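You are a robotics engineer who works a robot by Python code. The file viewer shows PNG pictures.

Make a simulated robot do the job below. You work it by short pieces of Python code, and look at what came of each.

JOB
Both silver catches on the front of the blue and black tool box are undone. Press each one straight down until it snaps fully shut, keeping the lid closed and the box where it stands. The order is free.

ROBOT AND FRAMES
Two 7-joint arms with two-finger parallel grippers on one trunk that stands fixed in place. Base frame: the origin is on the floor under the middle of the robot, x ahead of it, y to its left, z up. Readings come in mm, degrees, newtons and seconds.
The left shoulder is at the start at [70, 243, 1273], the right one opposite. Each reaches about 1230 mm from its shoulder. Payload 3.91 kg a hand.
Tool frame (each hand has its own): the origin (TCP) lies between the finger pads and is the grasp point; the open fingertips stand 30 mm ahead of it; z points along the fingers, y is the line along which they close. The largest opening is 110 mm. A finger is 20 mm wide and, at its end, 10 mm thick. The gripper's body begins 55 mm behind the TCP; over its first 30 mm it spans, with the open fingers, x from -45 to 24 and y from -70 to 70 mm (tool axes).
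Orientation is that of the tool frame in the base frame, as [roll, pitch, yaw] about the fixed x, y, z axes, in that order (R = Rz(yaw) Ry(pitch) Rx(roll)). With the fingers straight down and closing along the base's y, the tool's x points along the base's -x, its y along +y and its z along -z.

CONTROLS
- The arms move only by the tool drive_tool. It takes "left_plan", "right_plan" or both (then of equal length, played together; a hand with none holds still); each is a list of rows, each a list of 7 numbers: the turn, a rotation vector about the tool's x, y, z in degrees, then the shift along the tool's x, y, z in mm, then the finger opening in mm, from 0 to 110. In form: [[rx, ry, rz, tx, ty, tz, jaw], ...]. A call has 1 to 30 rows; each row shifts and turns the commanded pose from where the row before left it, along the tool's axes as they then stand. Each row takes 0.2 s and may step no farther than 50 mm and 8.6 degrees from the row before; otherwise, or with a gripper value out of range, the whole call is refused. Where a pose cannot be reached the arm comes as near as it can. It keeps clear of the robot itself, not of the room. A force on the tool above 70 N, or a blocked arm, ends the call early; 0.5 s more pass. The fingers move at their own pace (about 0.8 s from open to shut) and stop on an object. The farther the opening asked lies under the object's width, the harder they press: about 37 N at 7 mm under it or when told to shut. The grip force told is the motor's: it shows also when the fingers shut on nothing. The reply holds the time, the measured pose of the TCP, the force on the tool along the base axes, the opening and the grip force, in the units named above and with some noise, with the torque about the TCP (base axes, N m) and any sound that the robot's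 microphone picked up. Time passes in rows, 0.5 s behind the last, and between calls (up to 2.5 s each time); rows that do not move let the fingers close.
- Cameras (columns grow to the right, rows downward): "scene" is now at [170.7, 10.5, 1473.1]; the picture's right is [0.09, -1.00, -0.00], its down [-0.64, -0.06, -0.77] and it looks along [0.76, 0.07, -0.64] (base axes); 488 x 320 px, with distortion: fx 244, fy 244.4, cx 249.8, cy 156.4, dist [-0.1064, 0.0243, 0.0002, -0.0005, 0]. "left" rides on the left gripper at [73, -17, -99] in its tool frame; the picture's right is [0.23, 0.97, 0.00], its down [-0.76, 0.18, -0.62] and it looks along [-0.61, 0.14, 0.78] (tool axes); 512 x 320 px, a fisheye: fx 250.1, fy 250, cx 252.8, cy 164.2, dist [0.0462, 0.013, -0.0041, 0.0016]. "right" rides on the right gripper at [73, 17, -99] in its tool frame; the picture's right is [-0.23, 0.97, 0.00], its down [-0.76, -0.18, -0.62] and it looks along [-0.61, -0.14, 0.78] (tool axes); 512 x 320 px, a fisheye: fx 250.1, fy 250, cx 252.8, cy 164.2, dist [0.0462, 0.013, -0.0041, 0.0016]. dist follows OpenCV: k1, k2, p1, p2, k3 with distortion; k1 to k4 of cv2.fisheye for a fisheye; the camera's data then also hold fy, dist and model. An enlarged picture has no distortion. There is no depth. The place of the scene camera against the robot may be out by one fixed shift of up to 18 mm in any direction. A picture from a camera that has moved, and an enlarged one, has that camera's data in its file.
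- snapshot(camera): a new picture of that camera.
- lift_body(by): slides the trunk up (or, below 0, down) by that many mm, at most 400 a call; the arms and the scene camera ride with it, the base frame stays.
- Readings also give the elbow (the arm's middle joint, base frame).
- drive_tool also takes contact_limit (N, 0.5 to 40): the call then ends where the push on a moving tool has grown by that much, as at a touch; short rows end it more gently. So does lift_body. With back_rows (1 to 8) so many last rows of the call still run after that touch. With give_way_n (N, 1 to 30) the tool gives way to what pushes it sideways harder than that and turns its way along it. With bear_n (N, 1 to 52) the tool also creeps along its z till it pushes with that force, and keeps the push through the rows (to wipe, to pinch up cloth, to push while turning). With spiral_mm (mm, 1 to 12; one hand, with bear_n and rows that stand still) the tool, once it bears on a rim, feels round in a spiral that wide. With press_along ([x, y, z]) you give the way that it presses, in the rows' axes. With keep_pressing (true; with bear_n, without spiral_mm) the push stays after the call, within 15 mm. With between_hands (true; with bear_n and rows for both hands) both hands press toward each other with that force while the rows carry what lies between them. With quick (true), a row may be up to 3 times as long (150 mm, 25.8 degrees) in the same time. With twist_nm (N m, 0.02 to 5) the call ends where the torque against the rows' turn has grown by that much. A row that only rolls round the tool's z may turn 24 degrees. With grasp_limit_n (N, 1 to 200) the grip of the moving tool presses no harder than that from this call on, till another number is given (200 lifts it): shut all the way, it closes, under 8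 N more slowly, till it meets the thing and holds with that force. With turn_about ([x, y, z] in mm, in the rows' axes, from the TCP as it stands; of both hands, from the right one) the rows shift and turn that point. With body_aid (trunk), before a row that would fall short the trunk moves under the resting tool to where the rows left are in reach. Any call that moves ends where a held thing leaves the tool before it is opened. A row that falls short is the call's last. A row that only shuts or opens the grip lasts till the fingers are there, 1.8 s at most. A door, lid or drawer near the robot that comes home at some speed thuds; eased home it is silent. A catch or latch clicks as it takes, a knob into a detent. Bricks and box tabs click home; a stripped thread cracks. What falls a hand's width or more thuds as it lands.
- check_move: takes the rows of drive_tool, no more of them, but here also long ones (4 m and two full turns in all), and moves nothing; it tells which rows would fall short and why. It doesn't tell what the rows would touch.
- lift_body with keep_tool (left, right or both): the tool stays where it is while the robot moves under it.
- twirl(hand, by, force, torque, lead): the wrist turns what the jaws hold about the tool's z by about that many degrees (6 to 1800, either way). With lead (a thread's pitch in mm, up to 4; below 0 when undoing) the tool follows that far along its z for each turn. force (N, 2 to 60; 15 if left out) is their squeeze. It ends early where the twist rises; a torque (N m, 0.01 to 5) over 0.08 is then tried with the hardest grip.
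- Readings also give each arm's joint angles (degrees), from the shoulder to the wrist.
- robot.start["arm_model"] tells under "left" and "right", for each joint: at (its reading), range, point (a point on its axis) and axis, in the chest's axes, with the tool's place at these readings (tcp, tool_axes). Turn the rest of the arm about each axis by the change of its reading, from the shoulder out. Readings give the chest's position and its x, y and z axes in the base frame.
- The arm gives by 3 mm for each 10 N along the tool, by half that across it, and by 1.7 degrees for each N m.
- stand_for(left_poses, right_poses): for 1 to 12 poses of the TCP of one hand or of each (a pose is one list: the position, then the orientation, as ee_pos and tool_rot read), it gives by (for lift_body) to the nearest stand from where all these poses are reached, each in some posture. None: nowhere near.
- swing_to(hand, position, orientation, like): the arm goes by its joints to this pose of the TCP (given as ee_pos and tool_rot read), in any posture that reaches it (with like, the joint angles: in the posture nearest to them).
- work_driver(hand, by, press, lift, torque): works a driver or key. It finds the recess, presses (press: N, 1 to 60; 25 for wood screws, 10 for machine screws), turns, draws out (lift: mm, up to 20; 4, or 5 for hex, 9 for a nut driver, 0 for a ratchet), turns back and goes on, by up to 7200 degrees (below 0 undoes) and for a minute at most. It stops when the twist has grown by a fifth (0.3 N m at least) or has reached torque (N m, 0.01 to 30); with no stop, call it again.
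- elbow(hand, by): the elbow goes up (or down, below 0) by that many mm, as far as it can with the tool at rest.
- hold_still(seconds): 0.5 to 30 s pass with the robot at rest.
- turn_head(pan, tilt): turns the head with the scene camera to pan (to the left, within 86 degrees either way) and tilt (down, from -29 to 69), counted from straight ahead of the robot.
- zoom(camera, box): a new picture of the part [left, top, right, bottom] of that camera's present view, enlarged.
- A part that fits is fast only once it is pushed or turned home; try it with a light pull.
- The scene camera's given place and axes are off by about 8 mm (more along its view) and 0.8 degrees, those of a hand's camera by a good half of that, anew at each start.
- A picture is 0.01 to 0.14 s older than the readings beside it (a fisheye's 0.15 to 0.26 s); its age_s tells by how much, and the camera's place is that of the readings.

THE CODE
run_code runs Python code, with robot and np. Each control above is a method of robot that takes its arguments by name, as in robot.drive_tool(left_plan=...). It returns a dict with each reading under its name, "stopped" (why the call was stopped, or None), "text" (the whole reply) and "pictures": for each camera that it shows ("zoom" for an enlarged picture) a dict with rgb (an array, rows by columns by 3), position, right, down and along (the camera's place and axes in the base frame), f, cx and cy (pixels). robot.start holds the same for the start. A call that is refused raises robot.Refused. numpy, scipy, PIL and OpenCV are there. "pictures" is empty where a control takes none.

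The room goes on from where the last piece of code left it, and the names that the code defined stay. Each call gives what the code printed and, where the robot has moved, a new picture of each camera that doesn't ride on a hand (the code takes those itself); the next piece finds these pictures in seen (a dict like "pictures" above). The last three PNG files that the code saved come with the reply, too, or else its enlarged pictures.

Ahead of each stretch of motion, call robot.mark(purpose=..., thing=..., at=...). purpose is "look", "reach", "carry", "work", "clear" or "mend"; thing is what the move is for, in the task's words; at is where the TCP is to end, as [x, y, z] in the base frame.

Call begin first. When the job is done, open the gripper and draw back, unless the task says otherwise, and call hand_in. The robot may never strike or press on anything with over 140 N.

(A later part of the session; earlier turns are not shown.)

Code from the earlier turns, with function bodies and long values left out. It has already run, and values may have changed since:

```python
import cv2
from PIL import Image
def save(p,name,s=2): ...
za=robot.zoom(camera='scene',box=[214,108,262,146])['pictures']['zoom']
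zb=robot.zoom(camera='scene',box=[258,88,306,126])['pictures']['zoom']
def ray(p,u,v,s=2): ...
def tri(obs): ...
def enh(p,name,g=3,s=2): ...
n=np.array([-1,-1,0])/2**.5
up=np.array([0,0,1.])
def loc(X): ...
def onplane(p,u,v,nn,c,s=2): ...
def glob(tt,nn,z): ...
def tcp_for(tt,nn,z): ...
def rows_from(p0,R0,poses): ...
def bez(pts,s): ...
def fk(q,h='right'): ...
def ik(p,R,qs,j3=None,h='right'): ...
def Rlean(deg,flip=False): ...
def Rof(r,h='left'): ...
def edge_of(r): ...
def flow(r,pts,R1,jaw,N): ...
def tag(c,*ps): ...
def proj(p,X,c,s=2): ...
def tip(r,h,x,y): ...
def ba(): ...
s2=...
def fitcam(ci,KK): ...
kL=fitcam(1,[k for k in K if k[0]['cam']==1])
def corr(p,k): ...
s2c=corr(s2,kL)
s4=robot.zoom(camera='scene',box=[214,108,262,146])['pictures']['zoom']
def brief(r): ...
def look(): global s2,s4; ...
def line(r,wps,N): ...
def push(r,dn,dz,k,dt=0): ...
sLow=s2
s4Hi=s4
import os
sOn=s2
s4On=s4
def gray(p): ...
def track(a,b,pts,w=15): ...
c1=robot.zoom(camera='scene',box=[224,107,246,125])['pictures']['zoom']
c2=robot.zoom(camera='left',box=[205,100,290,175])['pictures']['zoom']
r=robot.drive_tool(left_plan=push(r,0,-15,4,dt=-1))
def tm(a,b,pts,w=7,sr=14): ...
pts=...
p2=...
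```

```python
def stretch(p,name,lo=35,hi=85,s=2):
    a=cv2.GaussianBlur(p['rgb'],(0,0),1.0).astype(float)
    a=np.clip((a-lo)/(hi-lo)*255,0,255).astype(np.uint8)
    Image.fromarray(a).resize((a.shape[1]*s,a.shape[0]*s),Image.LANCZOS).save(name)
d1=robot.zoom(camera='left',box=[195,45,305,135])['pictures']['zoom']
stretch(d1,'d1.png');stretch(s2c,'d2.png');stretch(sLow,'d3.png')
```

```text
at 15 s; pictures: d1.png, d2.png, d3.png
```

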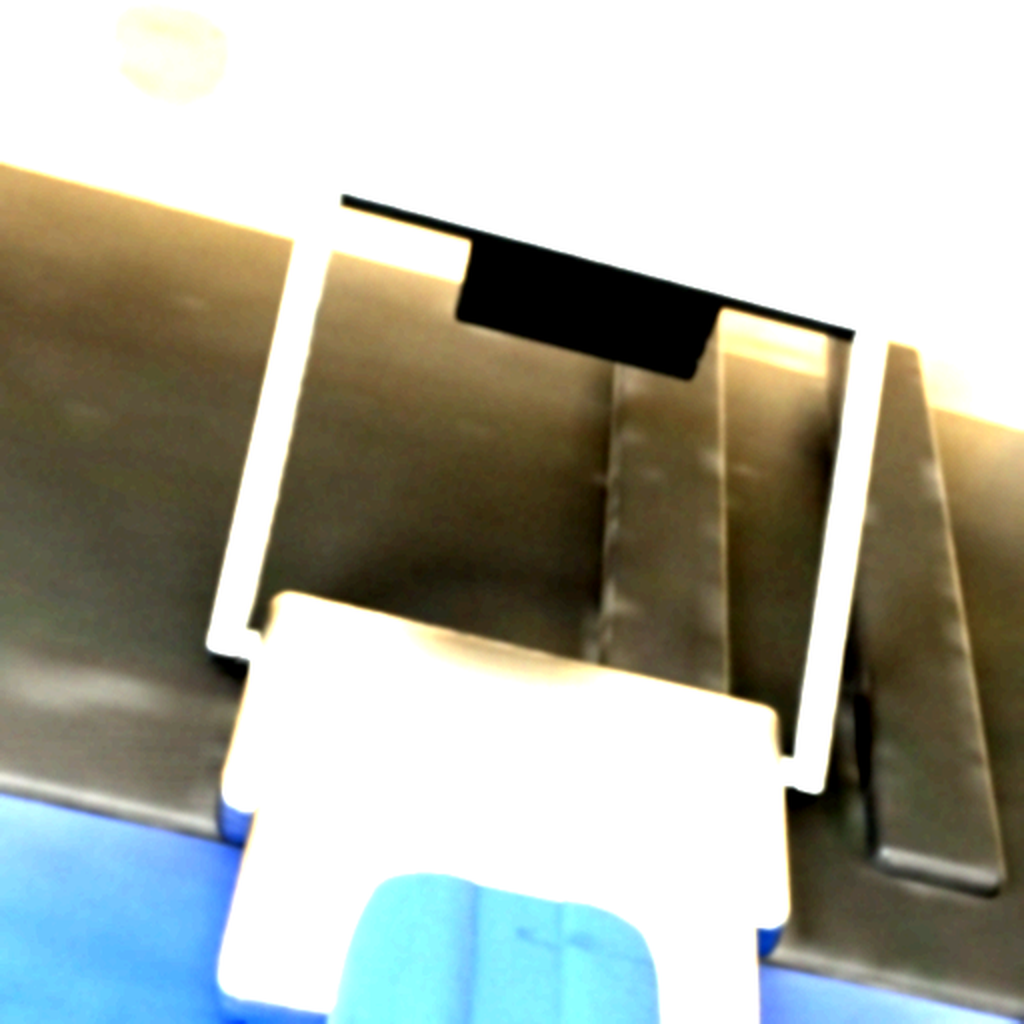

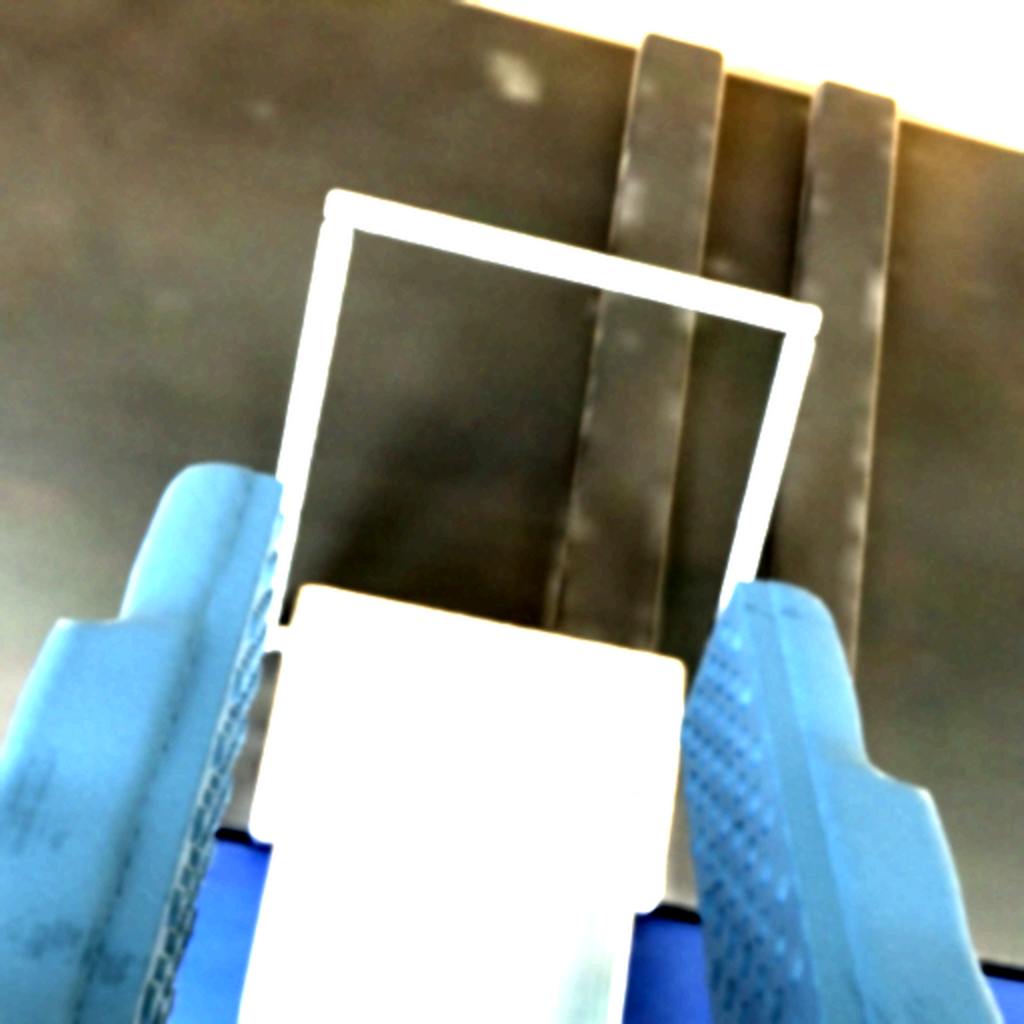

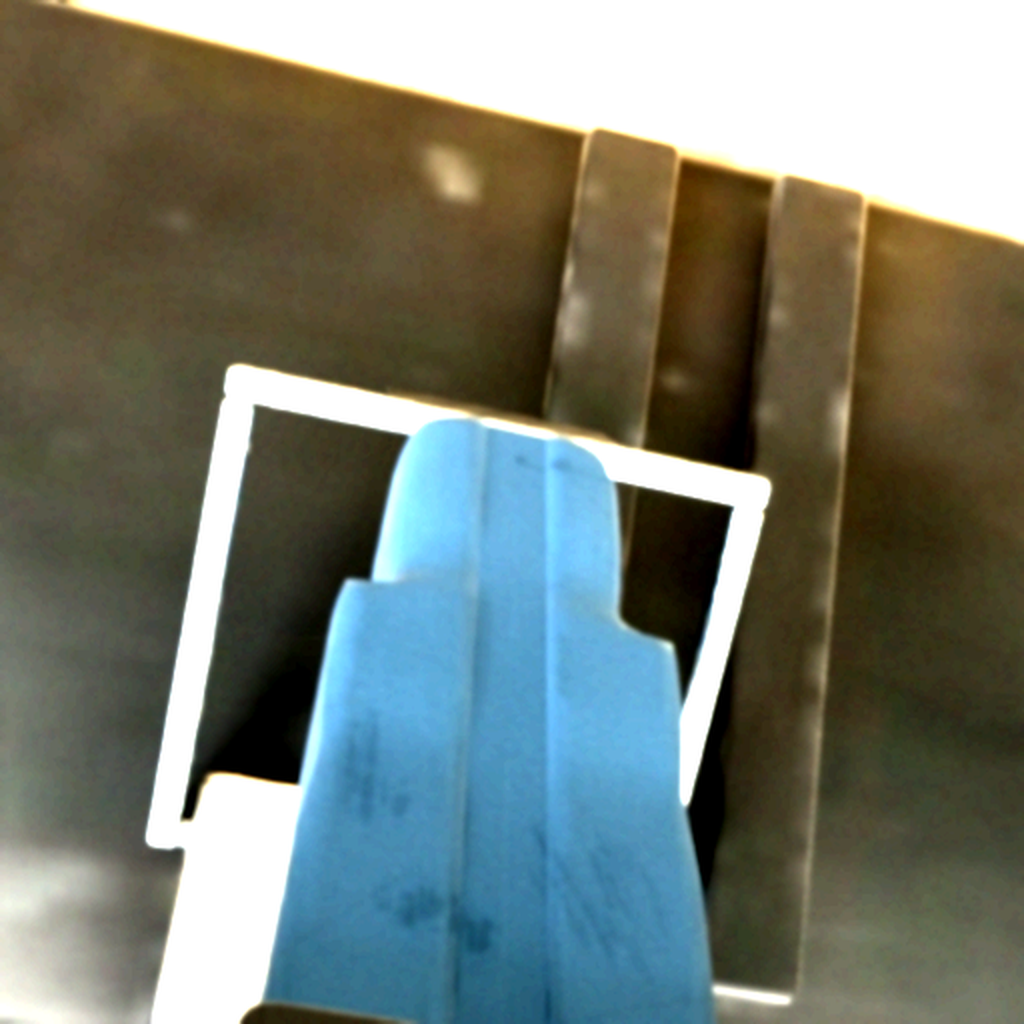

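```python
robot.mark(purpose='work',thing='left silver catch of the tool box',at=[float(v) for v in tcp_for(538,-735,1033)])
r=robot.drive_tool(left_plan=push(r,-0.5,-10,4))
brief(r);print(r['left_wrist_torque']);look()
tm(s4Hi,s4,pts)
```

```text
stopped: None | edge [ 538.8 -736.6 1047.3] F(t,n,z) [ 2.4  0.  51.4] [-179.1, 8.5, -134.6] 0.0
['clock: 15.8']
[0.23, -0.23, -0.05]
  up tl        1.50   7.50  0.99
  low tl       1.50   7.00  0.99
  low tr       0.00   7.75  1.00
  low bl       1.50   6.00  0.99
  piv l        1.75   6.25  0.99
  piv r        0.00   7.25  1.00
  bar l        1.00   4.50  0.98
  bar r       -0.50   5.50  0.99
  rib          1.75   6.25  0.97
  rib2         2.75   6.00  0.98
  lidtab      -1.50   9.25  0.99
  spot         0.00   5.75  0.94
at 16 s; pictures: scene, s2.png, s4.png
```

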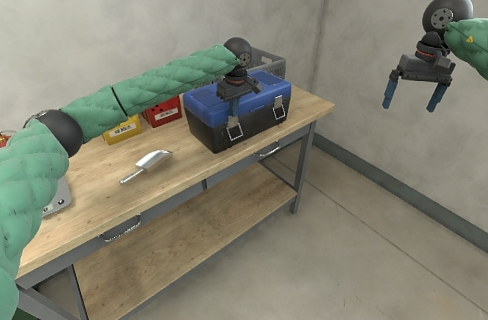

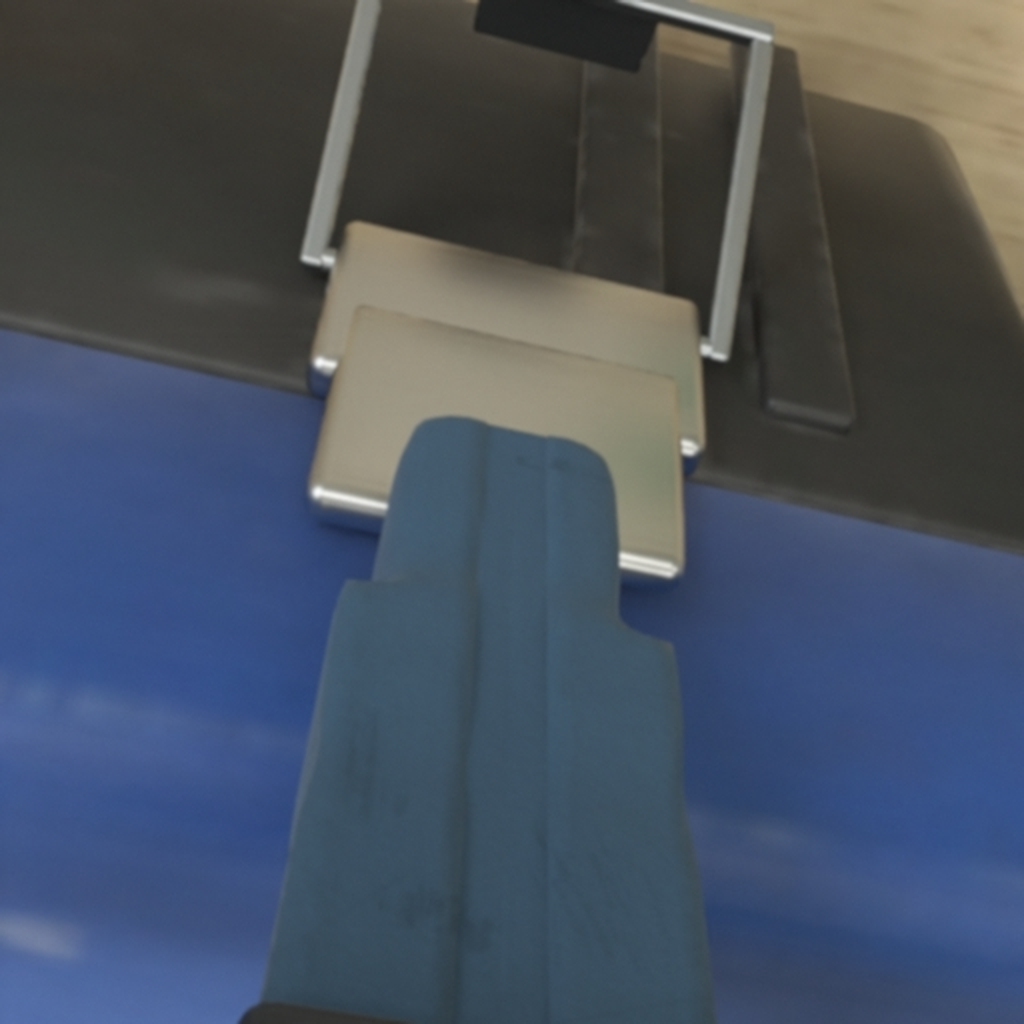

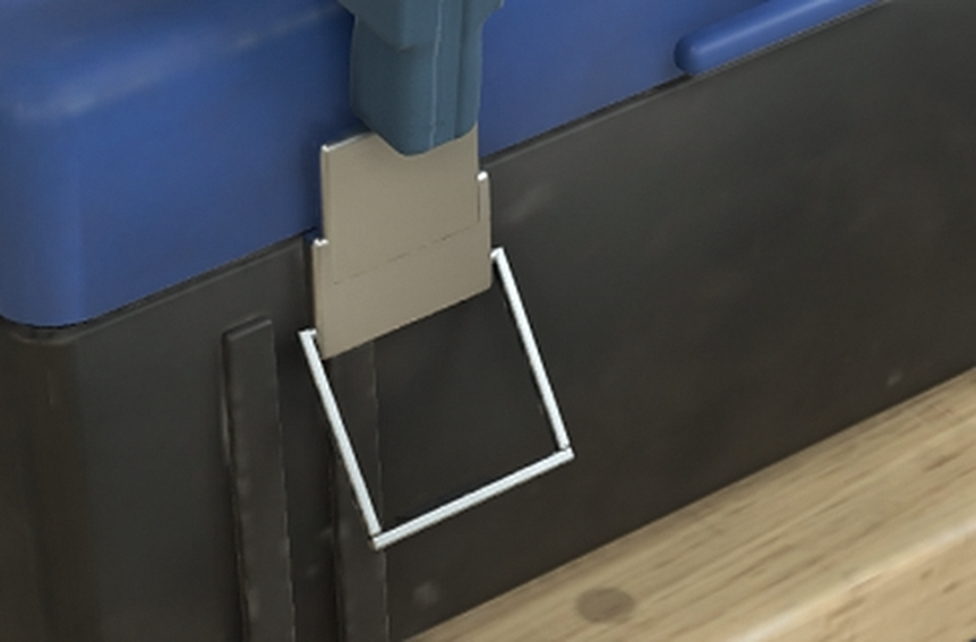

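```python
RW=Rlean(35)
PV=np.array([-732.,1003.5]);RAD=47.;CP=np.array([-2,0,22.])
def arc_tcp(tt,th,pv=None,rad=RAD):
    pv=PV if pv is None else pv;a=np.radians(th)
    return glob(tt,pv[0]+rad*np.sin(a),pv[1]-rad*np.cos(a))-RW.apply(CP)
tA=537.5
goal=arc_tcp(tA,29.5)
robot.mark(purpose='mend',thing='wire loop of the left silver catch',at=[float(v) for v in goal])
r=robot.drive_tool(left_plan=push(r,1,29,2));brief(r)
rows=flow(r,[tcp_for(tA,-712,1052),tcp_for(tA,-700,1000),goal],RW,72,9)
r=robot.drive_tool(left_plan=rows);brief(r);print(loc(np.array(r['left_ee_pos'])-goal));look()
```

```text
stopped: None | edge [ 537.8 -736.8 1051.6] F(t,n,z) [ 0.2 -0.6 -0.2] [-179.8, 7.6, -134.6] 0.0
['clock: 16.8']
stopped: None | edge [ 535.8 -720.8  958.8] F(t,n,z) [ 0.4 -0.2  1. ] [179.9, 35.2, -135.3] 71.7
['clock: 19.1']
[-1.8 -0.8 -2. ]
at 19 s; pictures: scene, s2.png, s4.png
```

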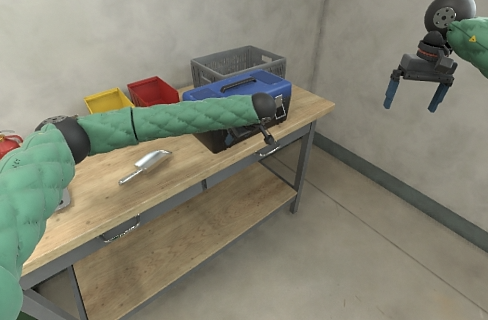

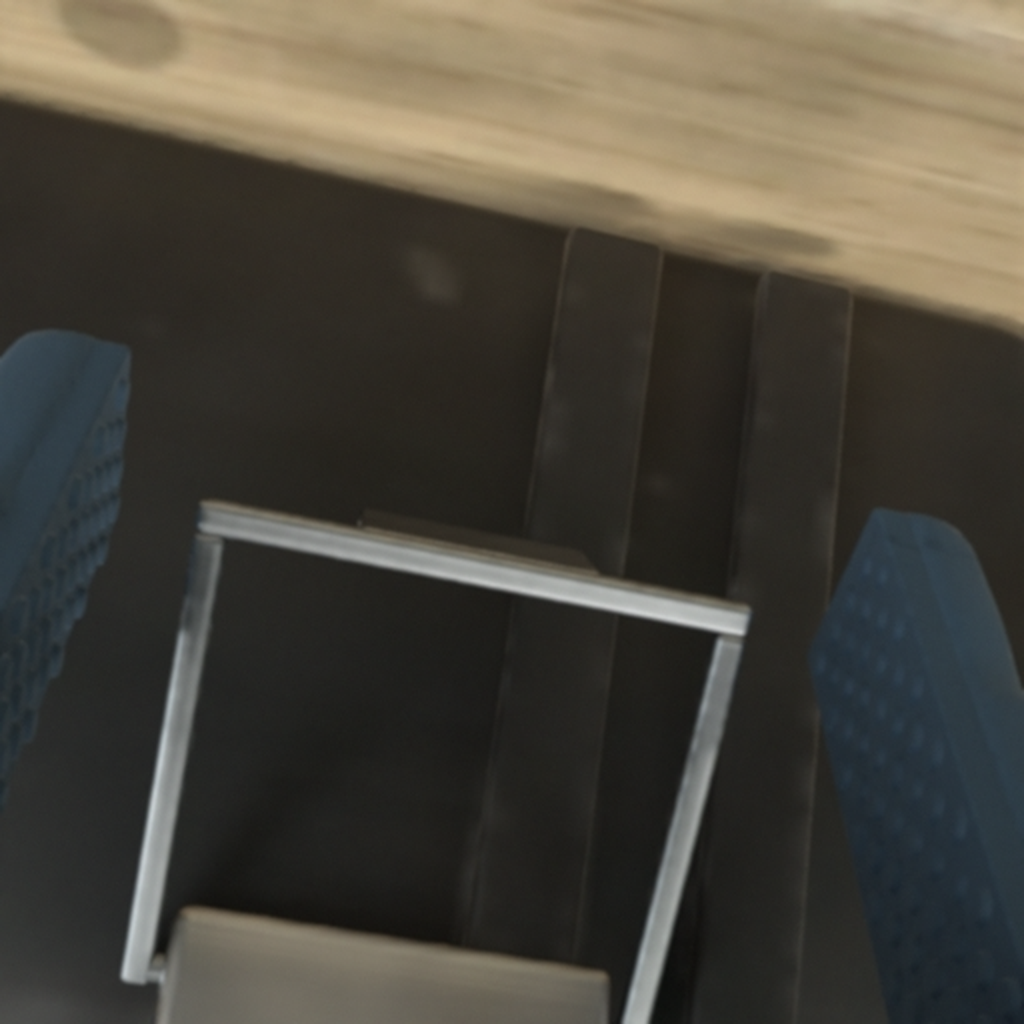

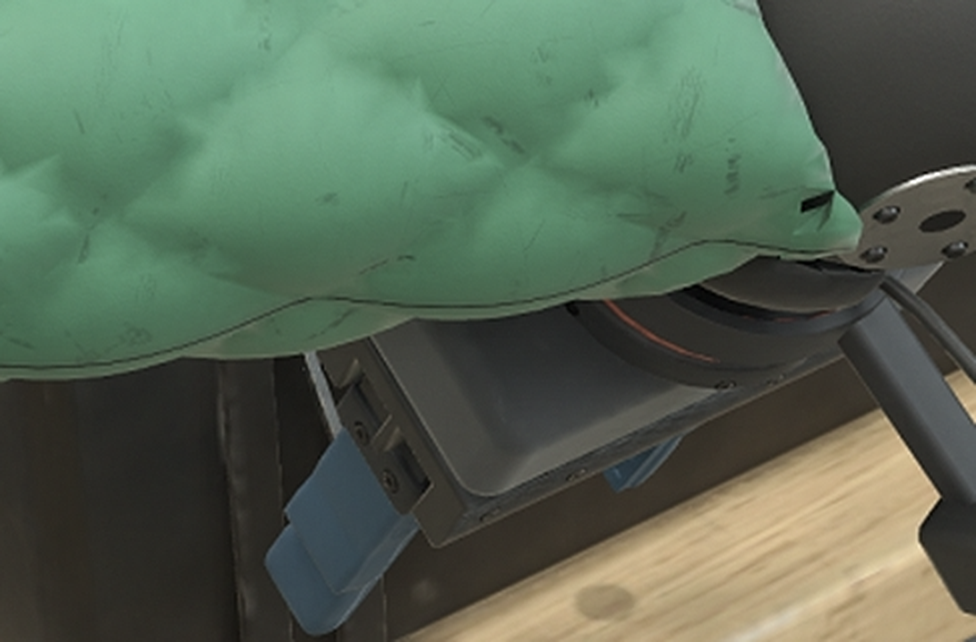

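```python
def cp_of(r): return loc(np.array(r['left_ee_pos'])+Rof(r).apply(CP))
def ang(r):
    c=cp_of(r);d=c[1:]-PV;return c,np.degrees(np.arctan2(d[0],-d[1])),np.hypot(*d)
c=corr(s2,kL);print(loc(onplane(c,198,520,n,-707)),loc(onplane(c,749,626,n,-707)))
robot.mark(purpose='work',thing='wire loop of the left silver catch',at=[float(v) for v in arc_tcp(tA,45)])
JAW=60.;rows=push(r,0.5,1.5,1,dt=1.2)+[[0,0,0,0,0,0,0]]
r=robot.drive_tool(left_plan=rows,grasp_limit_n=10);brief(r);print(r['left_grasp_force'],ang(r))
def arc_rows(tt,ths,jaw=0):
    return rows_from(arc_tcp(tt,ths[0]),RW,[(arc_tcp(tt,a),RW,jaw) for a in ths[1:]])
r=robot.drive_tool(left_plan=arc_rows(tA,[29.5,33,37,41,45]),contact_limit=6);brief(r);print(r['left_grasp_force'],ang(r));look()
```

```text
[ 563.5 -707.   962.6] [ 510.5 -707.   962.5]
stopped: None | edge [ 538.6 -719.5  961.6] F(t,n,z) [-0.8  1.  -0.5] [179.9, 34.8, -135.4] 54.0
['clock: 21.0']
11.0 (array([ 538.5, -708.4,  963.6]), np.float64(30.626028900052738), np.float64(46.39550514719233))
stopped: None | edge [ 538.9 -708.3  969.3] F(t,n,z) [-1.7 -3.1  1.3] [179.9, 35.0, -135.4] 53.8
['clock: 22.1']
10.6 (array([ 538.9, -697.2,  971.2]), np.float64(47.17249519566601), np.float64(47.47642763117758))
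at 22 s; pictures: scene, s2.png, s4.png
```

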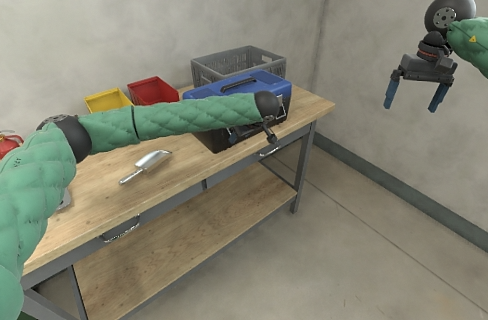

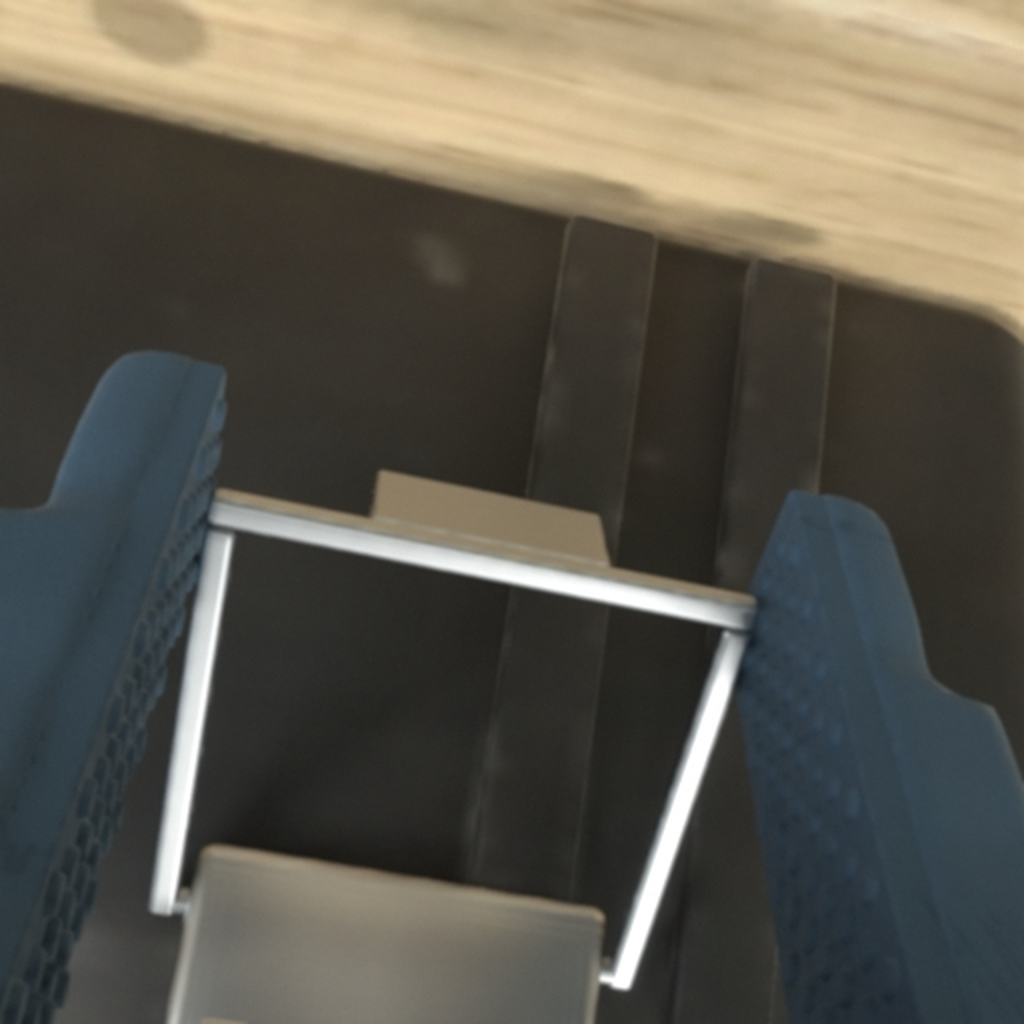

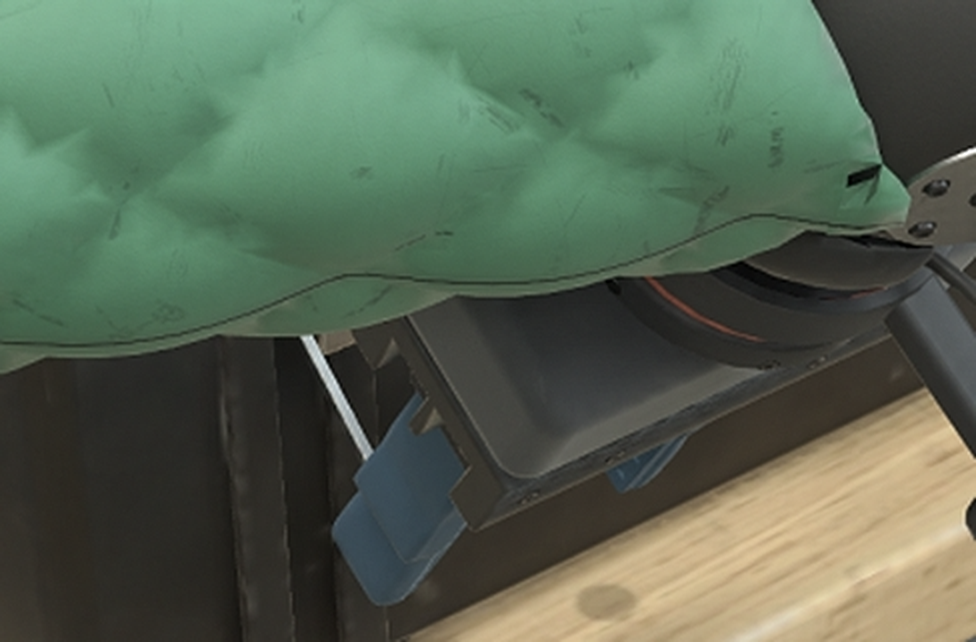

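```python
def arc_from(r,tt,ths,rad,pre=np.zeros(3),jaw=0):
    R0=Rof(r)
    return rows_from(np.array(r['left_ee_pos'])+pre,R0,[(arc_tcp(tt,a,rad=rad)+RW.apply(CP)-R0.apply(CP),R0,jaw) for a in ths])
robot.mark(purpose='work',thing='left silver catch of the tool box',at=[float(v) for v in arc_tcp(tA,160)])
r=robot.drive_tool(left_plan=arc_from(r,538.3,np.linspace(47,160,20)[1:],46.3,pre=-np.array(r['left_ft_force'])*0.2),contact_limit=12)
brief(r);print(r['left_grasp_force'],ang(r));look()
```

```text
stopped: None | edge [ 538.  -727.3 1044.4] F(t,n,z) [-3.3  0.7 -4.2] [179.8, 34.8, -135.4] 53.8
['clock: 26.4']
11.1 (array([ 537.9, -716.1, 1046.4]), np.float64(159.7040206540483), np.float64(45.714519239696266))
at 26 s; pictures: scene, s2.png, s4.png
```

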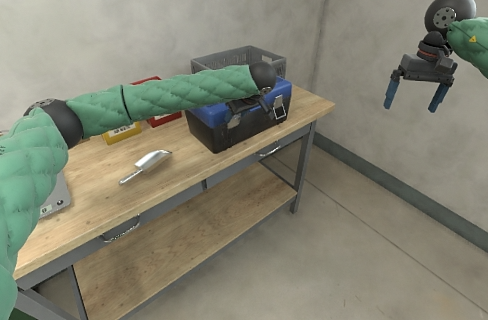

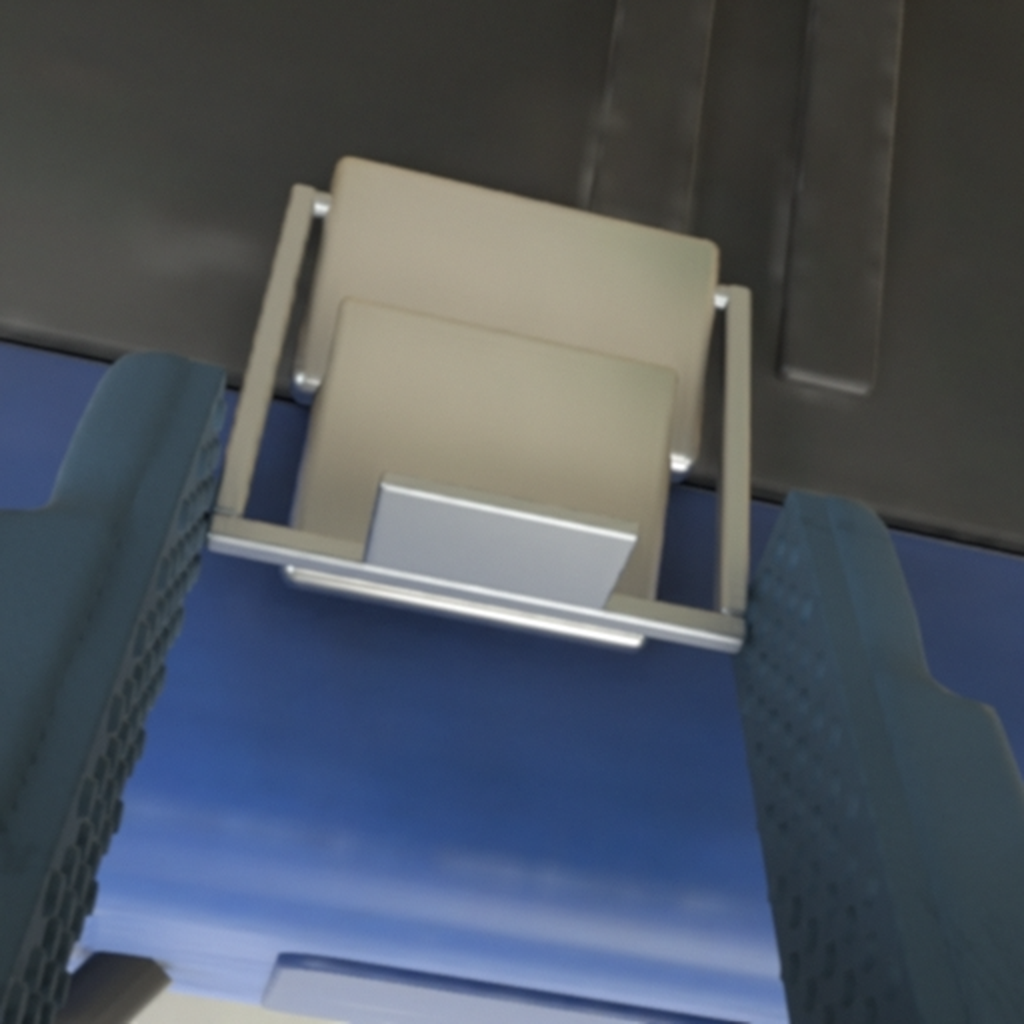

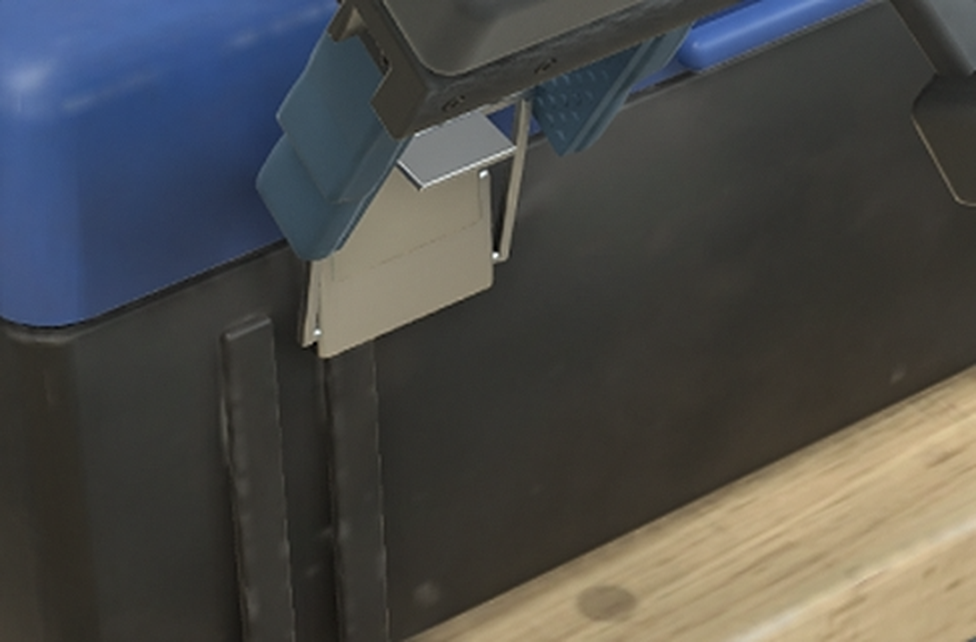

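```python
def cp_pose(tt,th,lean,rad=46.0,pv=None):
    pv=PV if pv is None else pv;a=np.radians(th);R=Rlean(lean)
    return glob(tt,pv[0]+rad*np.sin(a),pv[1]-rad*np.cos(a))-R.apply(CP),R
poses=[(*cp_pose(537.8,a,l,45.5),0) for a,l in zip(np.linspace(160,174.5,7)[1:],np.linspace(35,10,7)[1:])]
robot.mark(purpose='work',thing='left silver catch of the tool box',at=[float(v) for v in poses[-1][0]])
r=robot.drive_tool(left_plan=rows_from(np.array(r['left_ee_pos'])-np.array(r['left_ft_force'])*0.25,Rof(r),poses),contact_limit=12)
brief(r);print(r['left_grasp_force'],ang(r));look()
```

```text
stopped: None | edge [ 535.9 -736.8 1041.7] F(t,n,z) [-0.1  3.7  1.3] [-179.9, 9.9, -135.4] 53.8
['clock: 28.0']
11.0 (array([ 535.8, -727.6, 1048.2]), np.float64(174.33258136312213), np.float64(44.89091789299544))
at 28 s; pictures: scene, s2.png, s4.png
```

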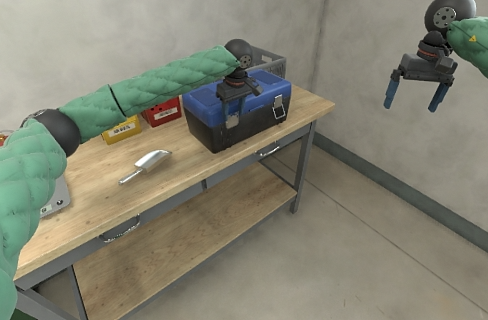

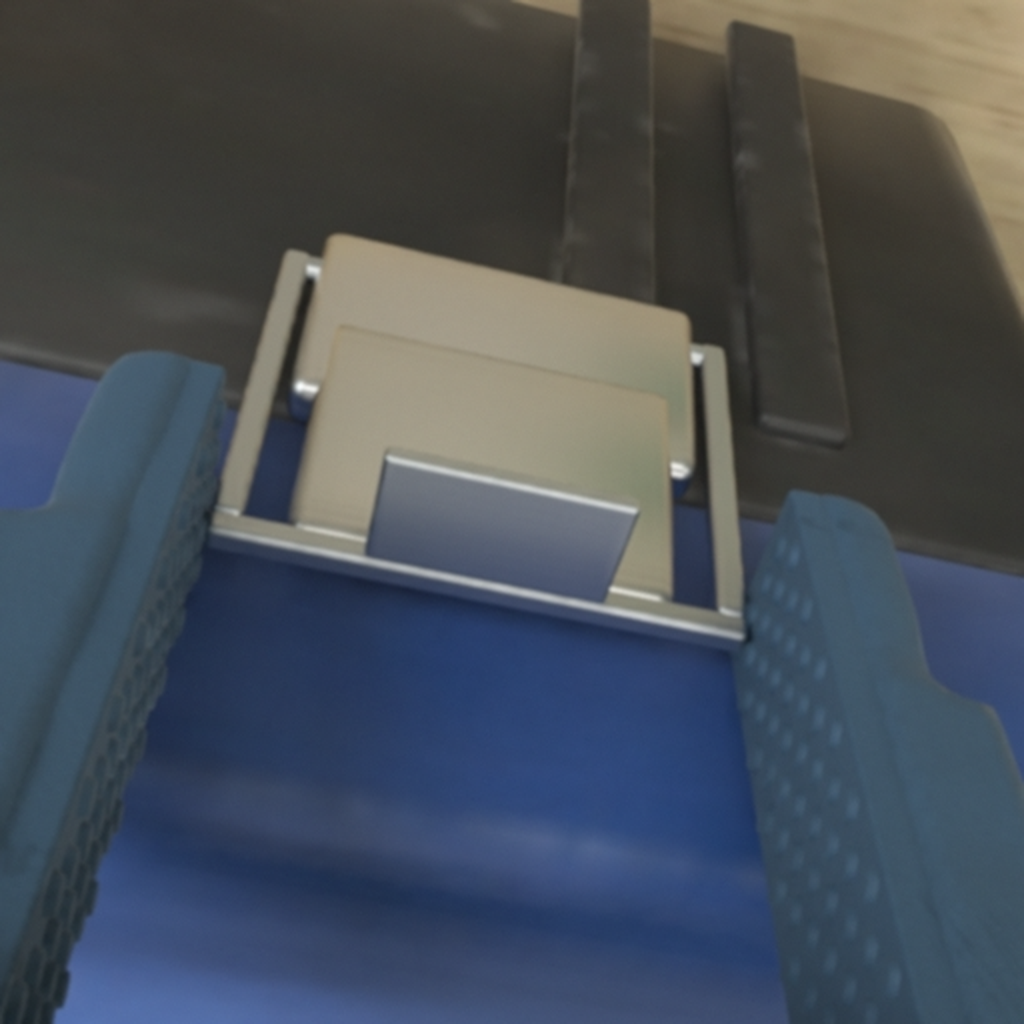

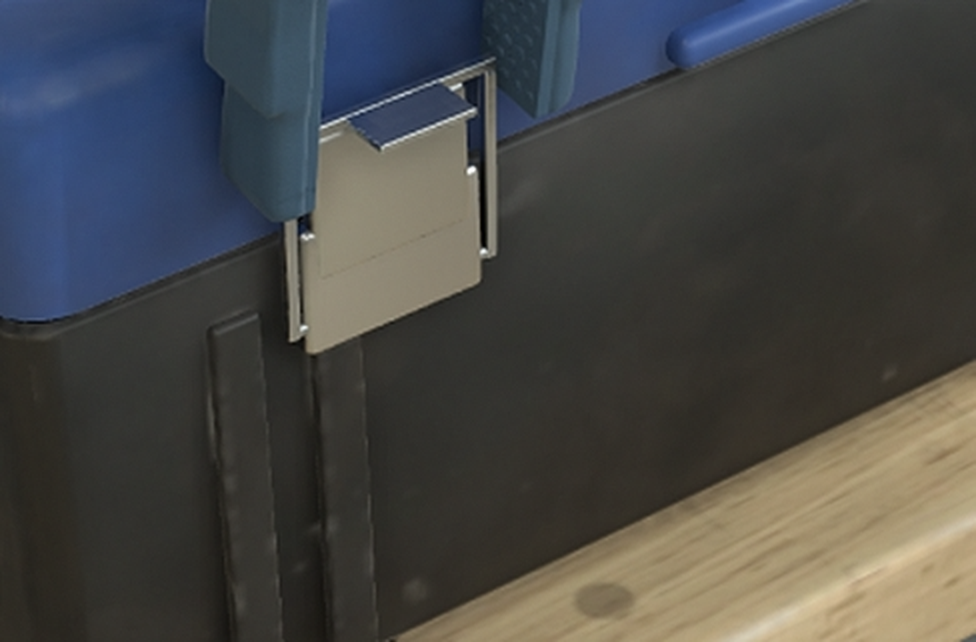

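```python
print(r['left_wrist_torque'])
c1=robot.zoom(camera='scene',box=[222,108,246,130])['pictures']['zoom'];save(c1,'c1.png')
c2=robot.zoom(camera='left',box=[185,115,245,175])['pictures']['zoom'];save(c2,'c2.png')
c3=robot.zoom(camera='left',box=[255,125,315,185])['pictures']['zoom'];save(c3,'c3.png')
c=corr(s2,kL)
print('plate bottom',loc(onplane(c,329,233,up,994.1)),loc(onplane(c,690,314,up,994.1)))
print('plate top',loc(onplane(c,291,520,up,1044)),loc(onplane(c,674,597,up,1044)))
for z in (1047,1049,1051): a=loc(onplane(c,210,541,up,z));b=loc(onplane(c,747,637,up,z));print('bar',a,b,a[0]-b[0])
print('seam',loc(onplane(c,60,371,up,1023.5)),loc(onplane(c,960,563,up,1023.5)))
print('finger corners',[loc(onplane(c,u,v,up,tip(r,'left',10,0)[2])) for u,v in ((226,367),(790,490))],loc(tip(r,'left',10,0)))
```

```text
[-0.06, 0.01, -0.27]
plate bottom [ 558.6 -732.3  994.1] [ 513.  -732.6  994.1]
plate top [ 555.6 -732.  1044. ] [ 516.1 -732.4 1044. ]
bar [ 563.  -733.9 1047. ] [ 508.1 -733.1 1047. ] 54.827334453586275
bar [ 562.7 -731.8 1049. ] [ 508.9 -731.1 1049. ] 53.76193790263682
bar [ 562.5 -729.7 1051. ] [ 509.8 -729.  1051. ] 52.69654135168764
seam [ 583.3 -736.8 1023.5] [ 478.7 -738.4 1023.5]
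finger corners [array([ 564. , -719.3, 1038.2]), array([ 507.6, -720.3, 1038.2])] [ 535.7 -717.1 1038.2]
at 28 s; pictures: c1.png, c2.png, c3.png
```

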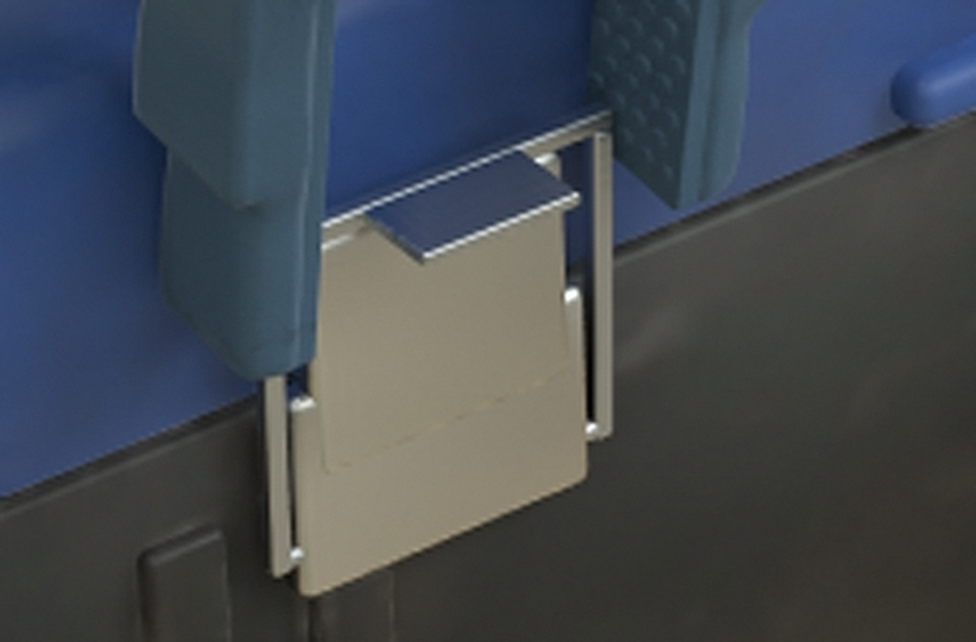

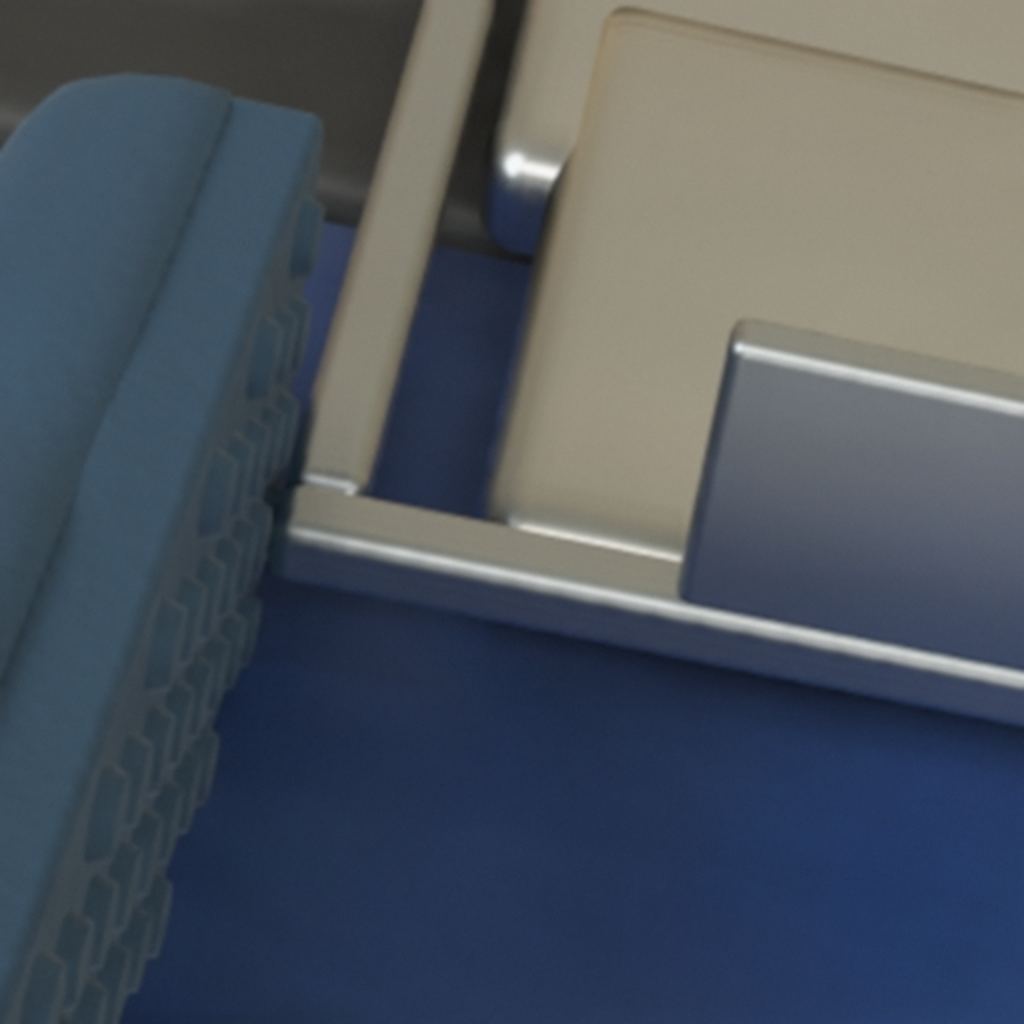

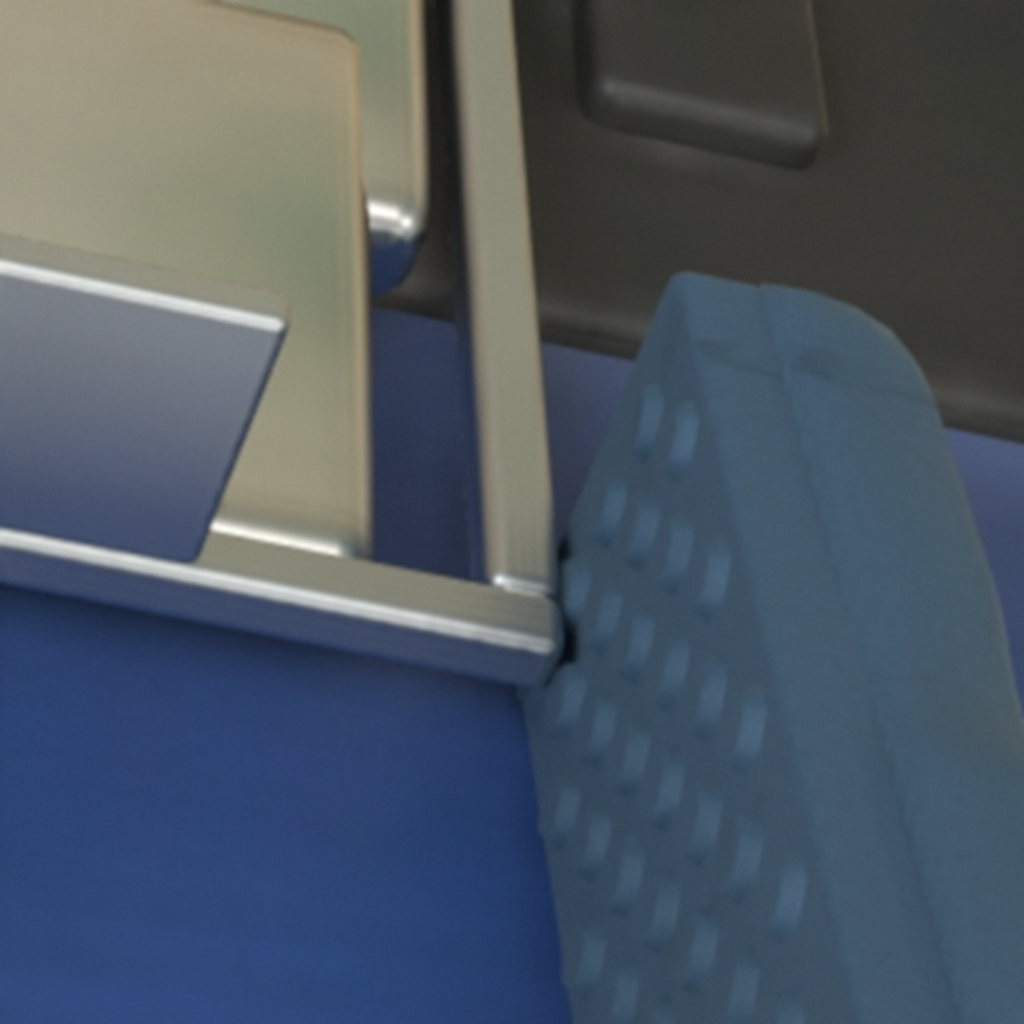

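```python
RW=Rlean(10);JAW=62.
robot.mark(purpose='work',thing='left silver catch of the tool box',at=[float(v) for v in tcp_for(536,-722,1043)])
r=robot.drive_tool(left_plan=[[0,0,0,0,0,0,62]]+push(r,15.5,2,2))
brief(r);look()
```

```text
stopped: None | edge [ 535.9 -721.7 1044.4] F(t,n,z) [ 0.  -0.1 -0.3] [-179.7, 10.2, -135.0] 61.8
['clock: 29.3', 'heard: click']
at 29 s; pictures: scene, s2.png, s4.png
```

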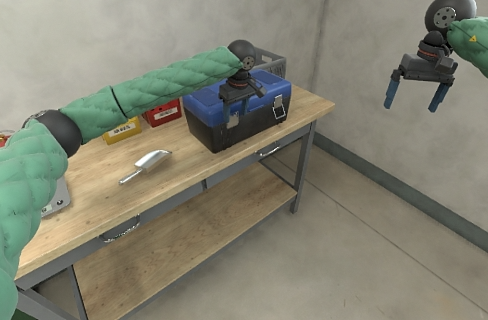

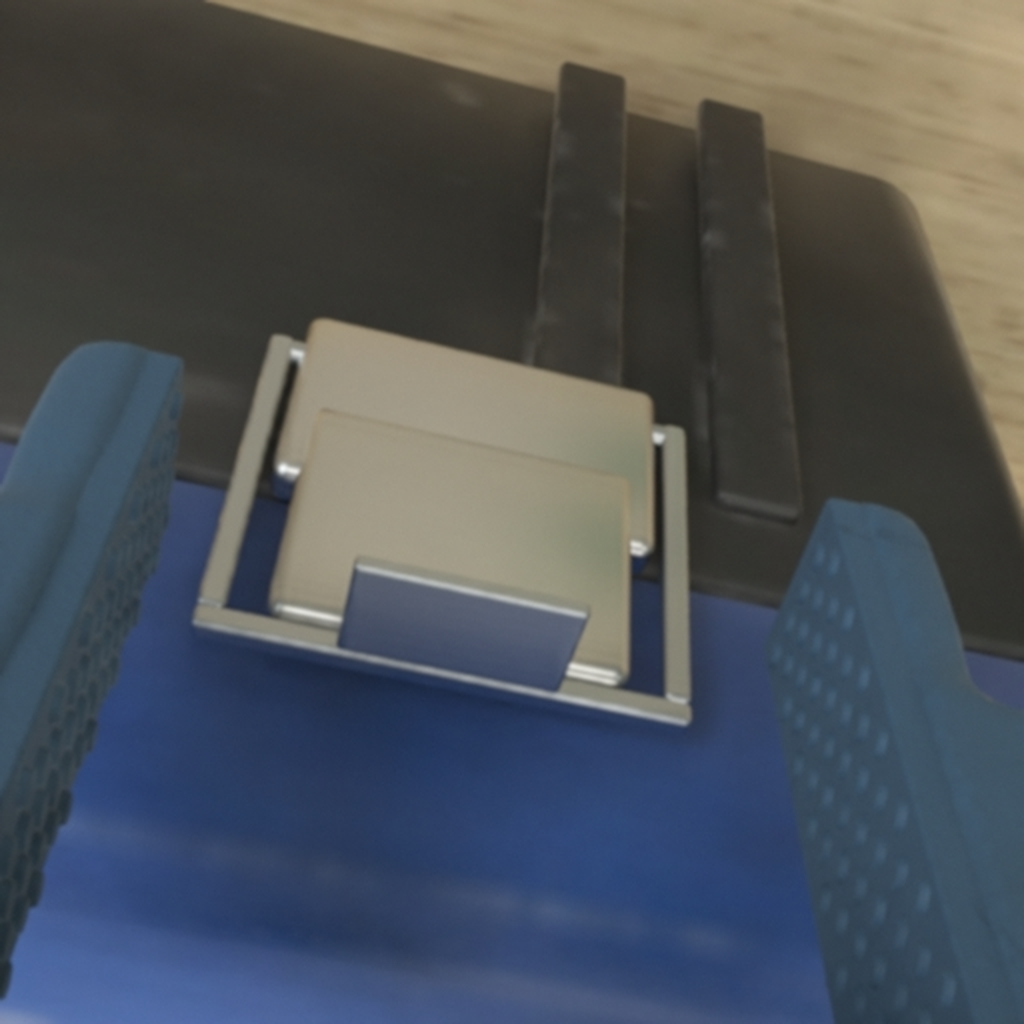

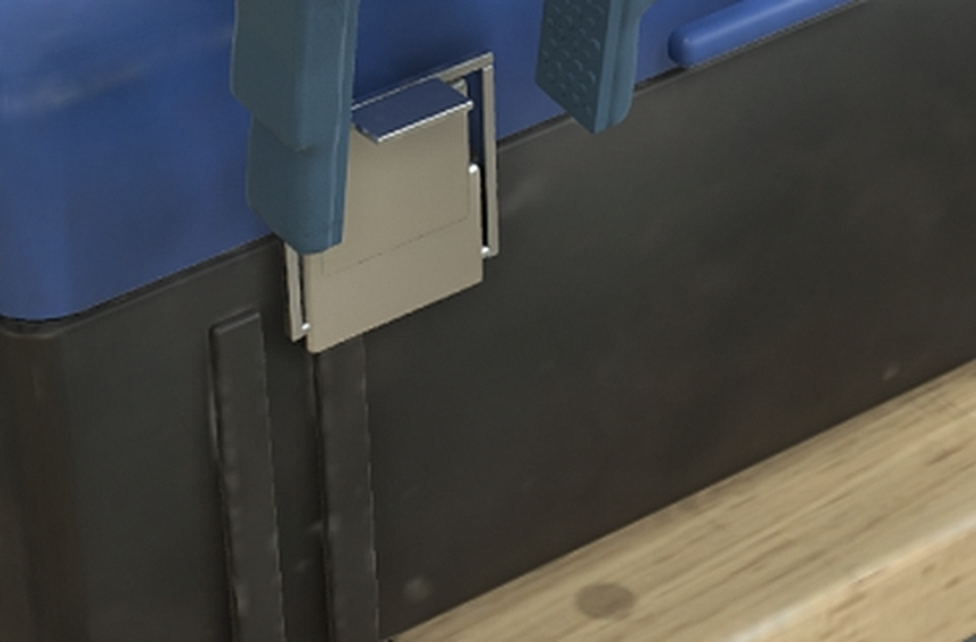

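```python
c=corr(s2,kL)
print('wire foot',loc(onplane(c,284,336,up,1000)),loc(onplane(c,674,427,up,1000)))
print('bar top',loc(onplane(c,203,626,up,1049.3)),loc(onplane(c,680,721,up,1049.3)))
print('plate',loc(onplane(c,312,318,up,994.1)),loc(onplane(c,271,602,up,1044)))
b3=robot.zoom(camera='left',box=[0,25,70,115])['pictures']['zoom'];save(b3,'b3.png')
zb2=robot.zoom(camera='scene',box=[258,88,306,126])['pictures']['zoom'];save(zb2,'zb2.png')
tm(zb,zb2,{'bar l':(402,525),'bar r':(557,453),'piv r':(503,270),'wood':(800,400),'wood2':(700,560)})
```

```text
wire foot [ 561.6 -731.1 1000. ] [ 510.5 -731.9 1000. ]
bar top [ 562.  -730.7 1049.3] [ 510.7 -731.3 1049.3]
plate [ 558.8 -732.   994.1] [ 555.9 -731.  1044. ]
  bar l      -17.50   0.50  0.98
  bar r      -15.75   1.00  0.99
  piv r      -15.75   1.00  0.99
  wood        -6.50   0.00  0.95
  wood2       -6.75   0.50  0.99
at 29 s; pictures: b3.png, zb2.png
```

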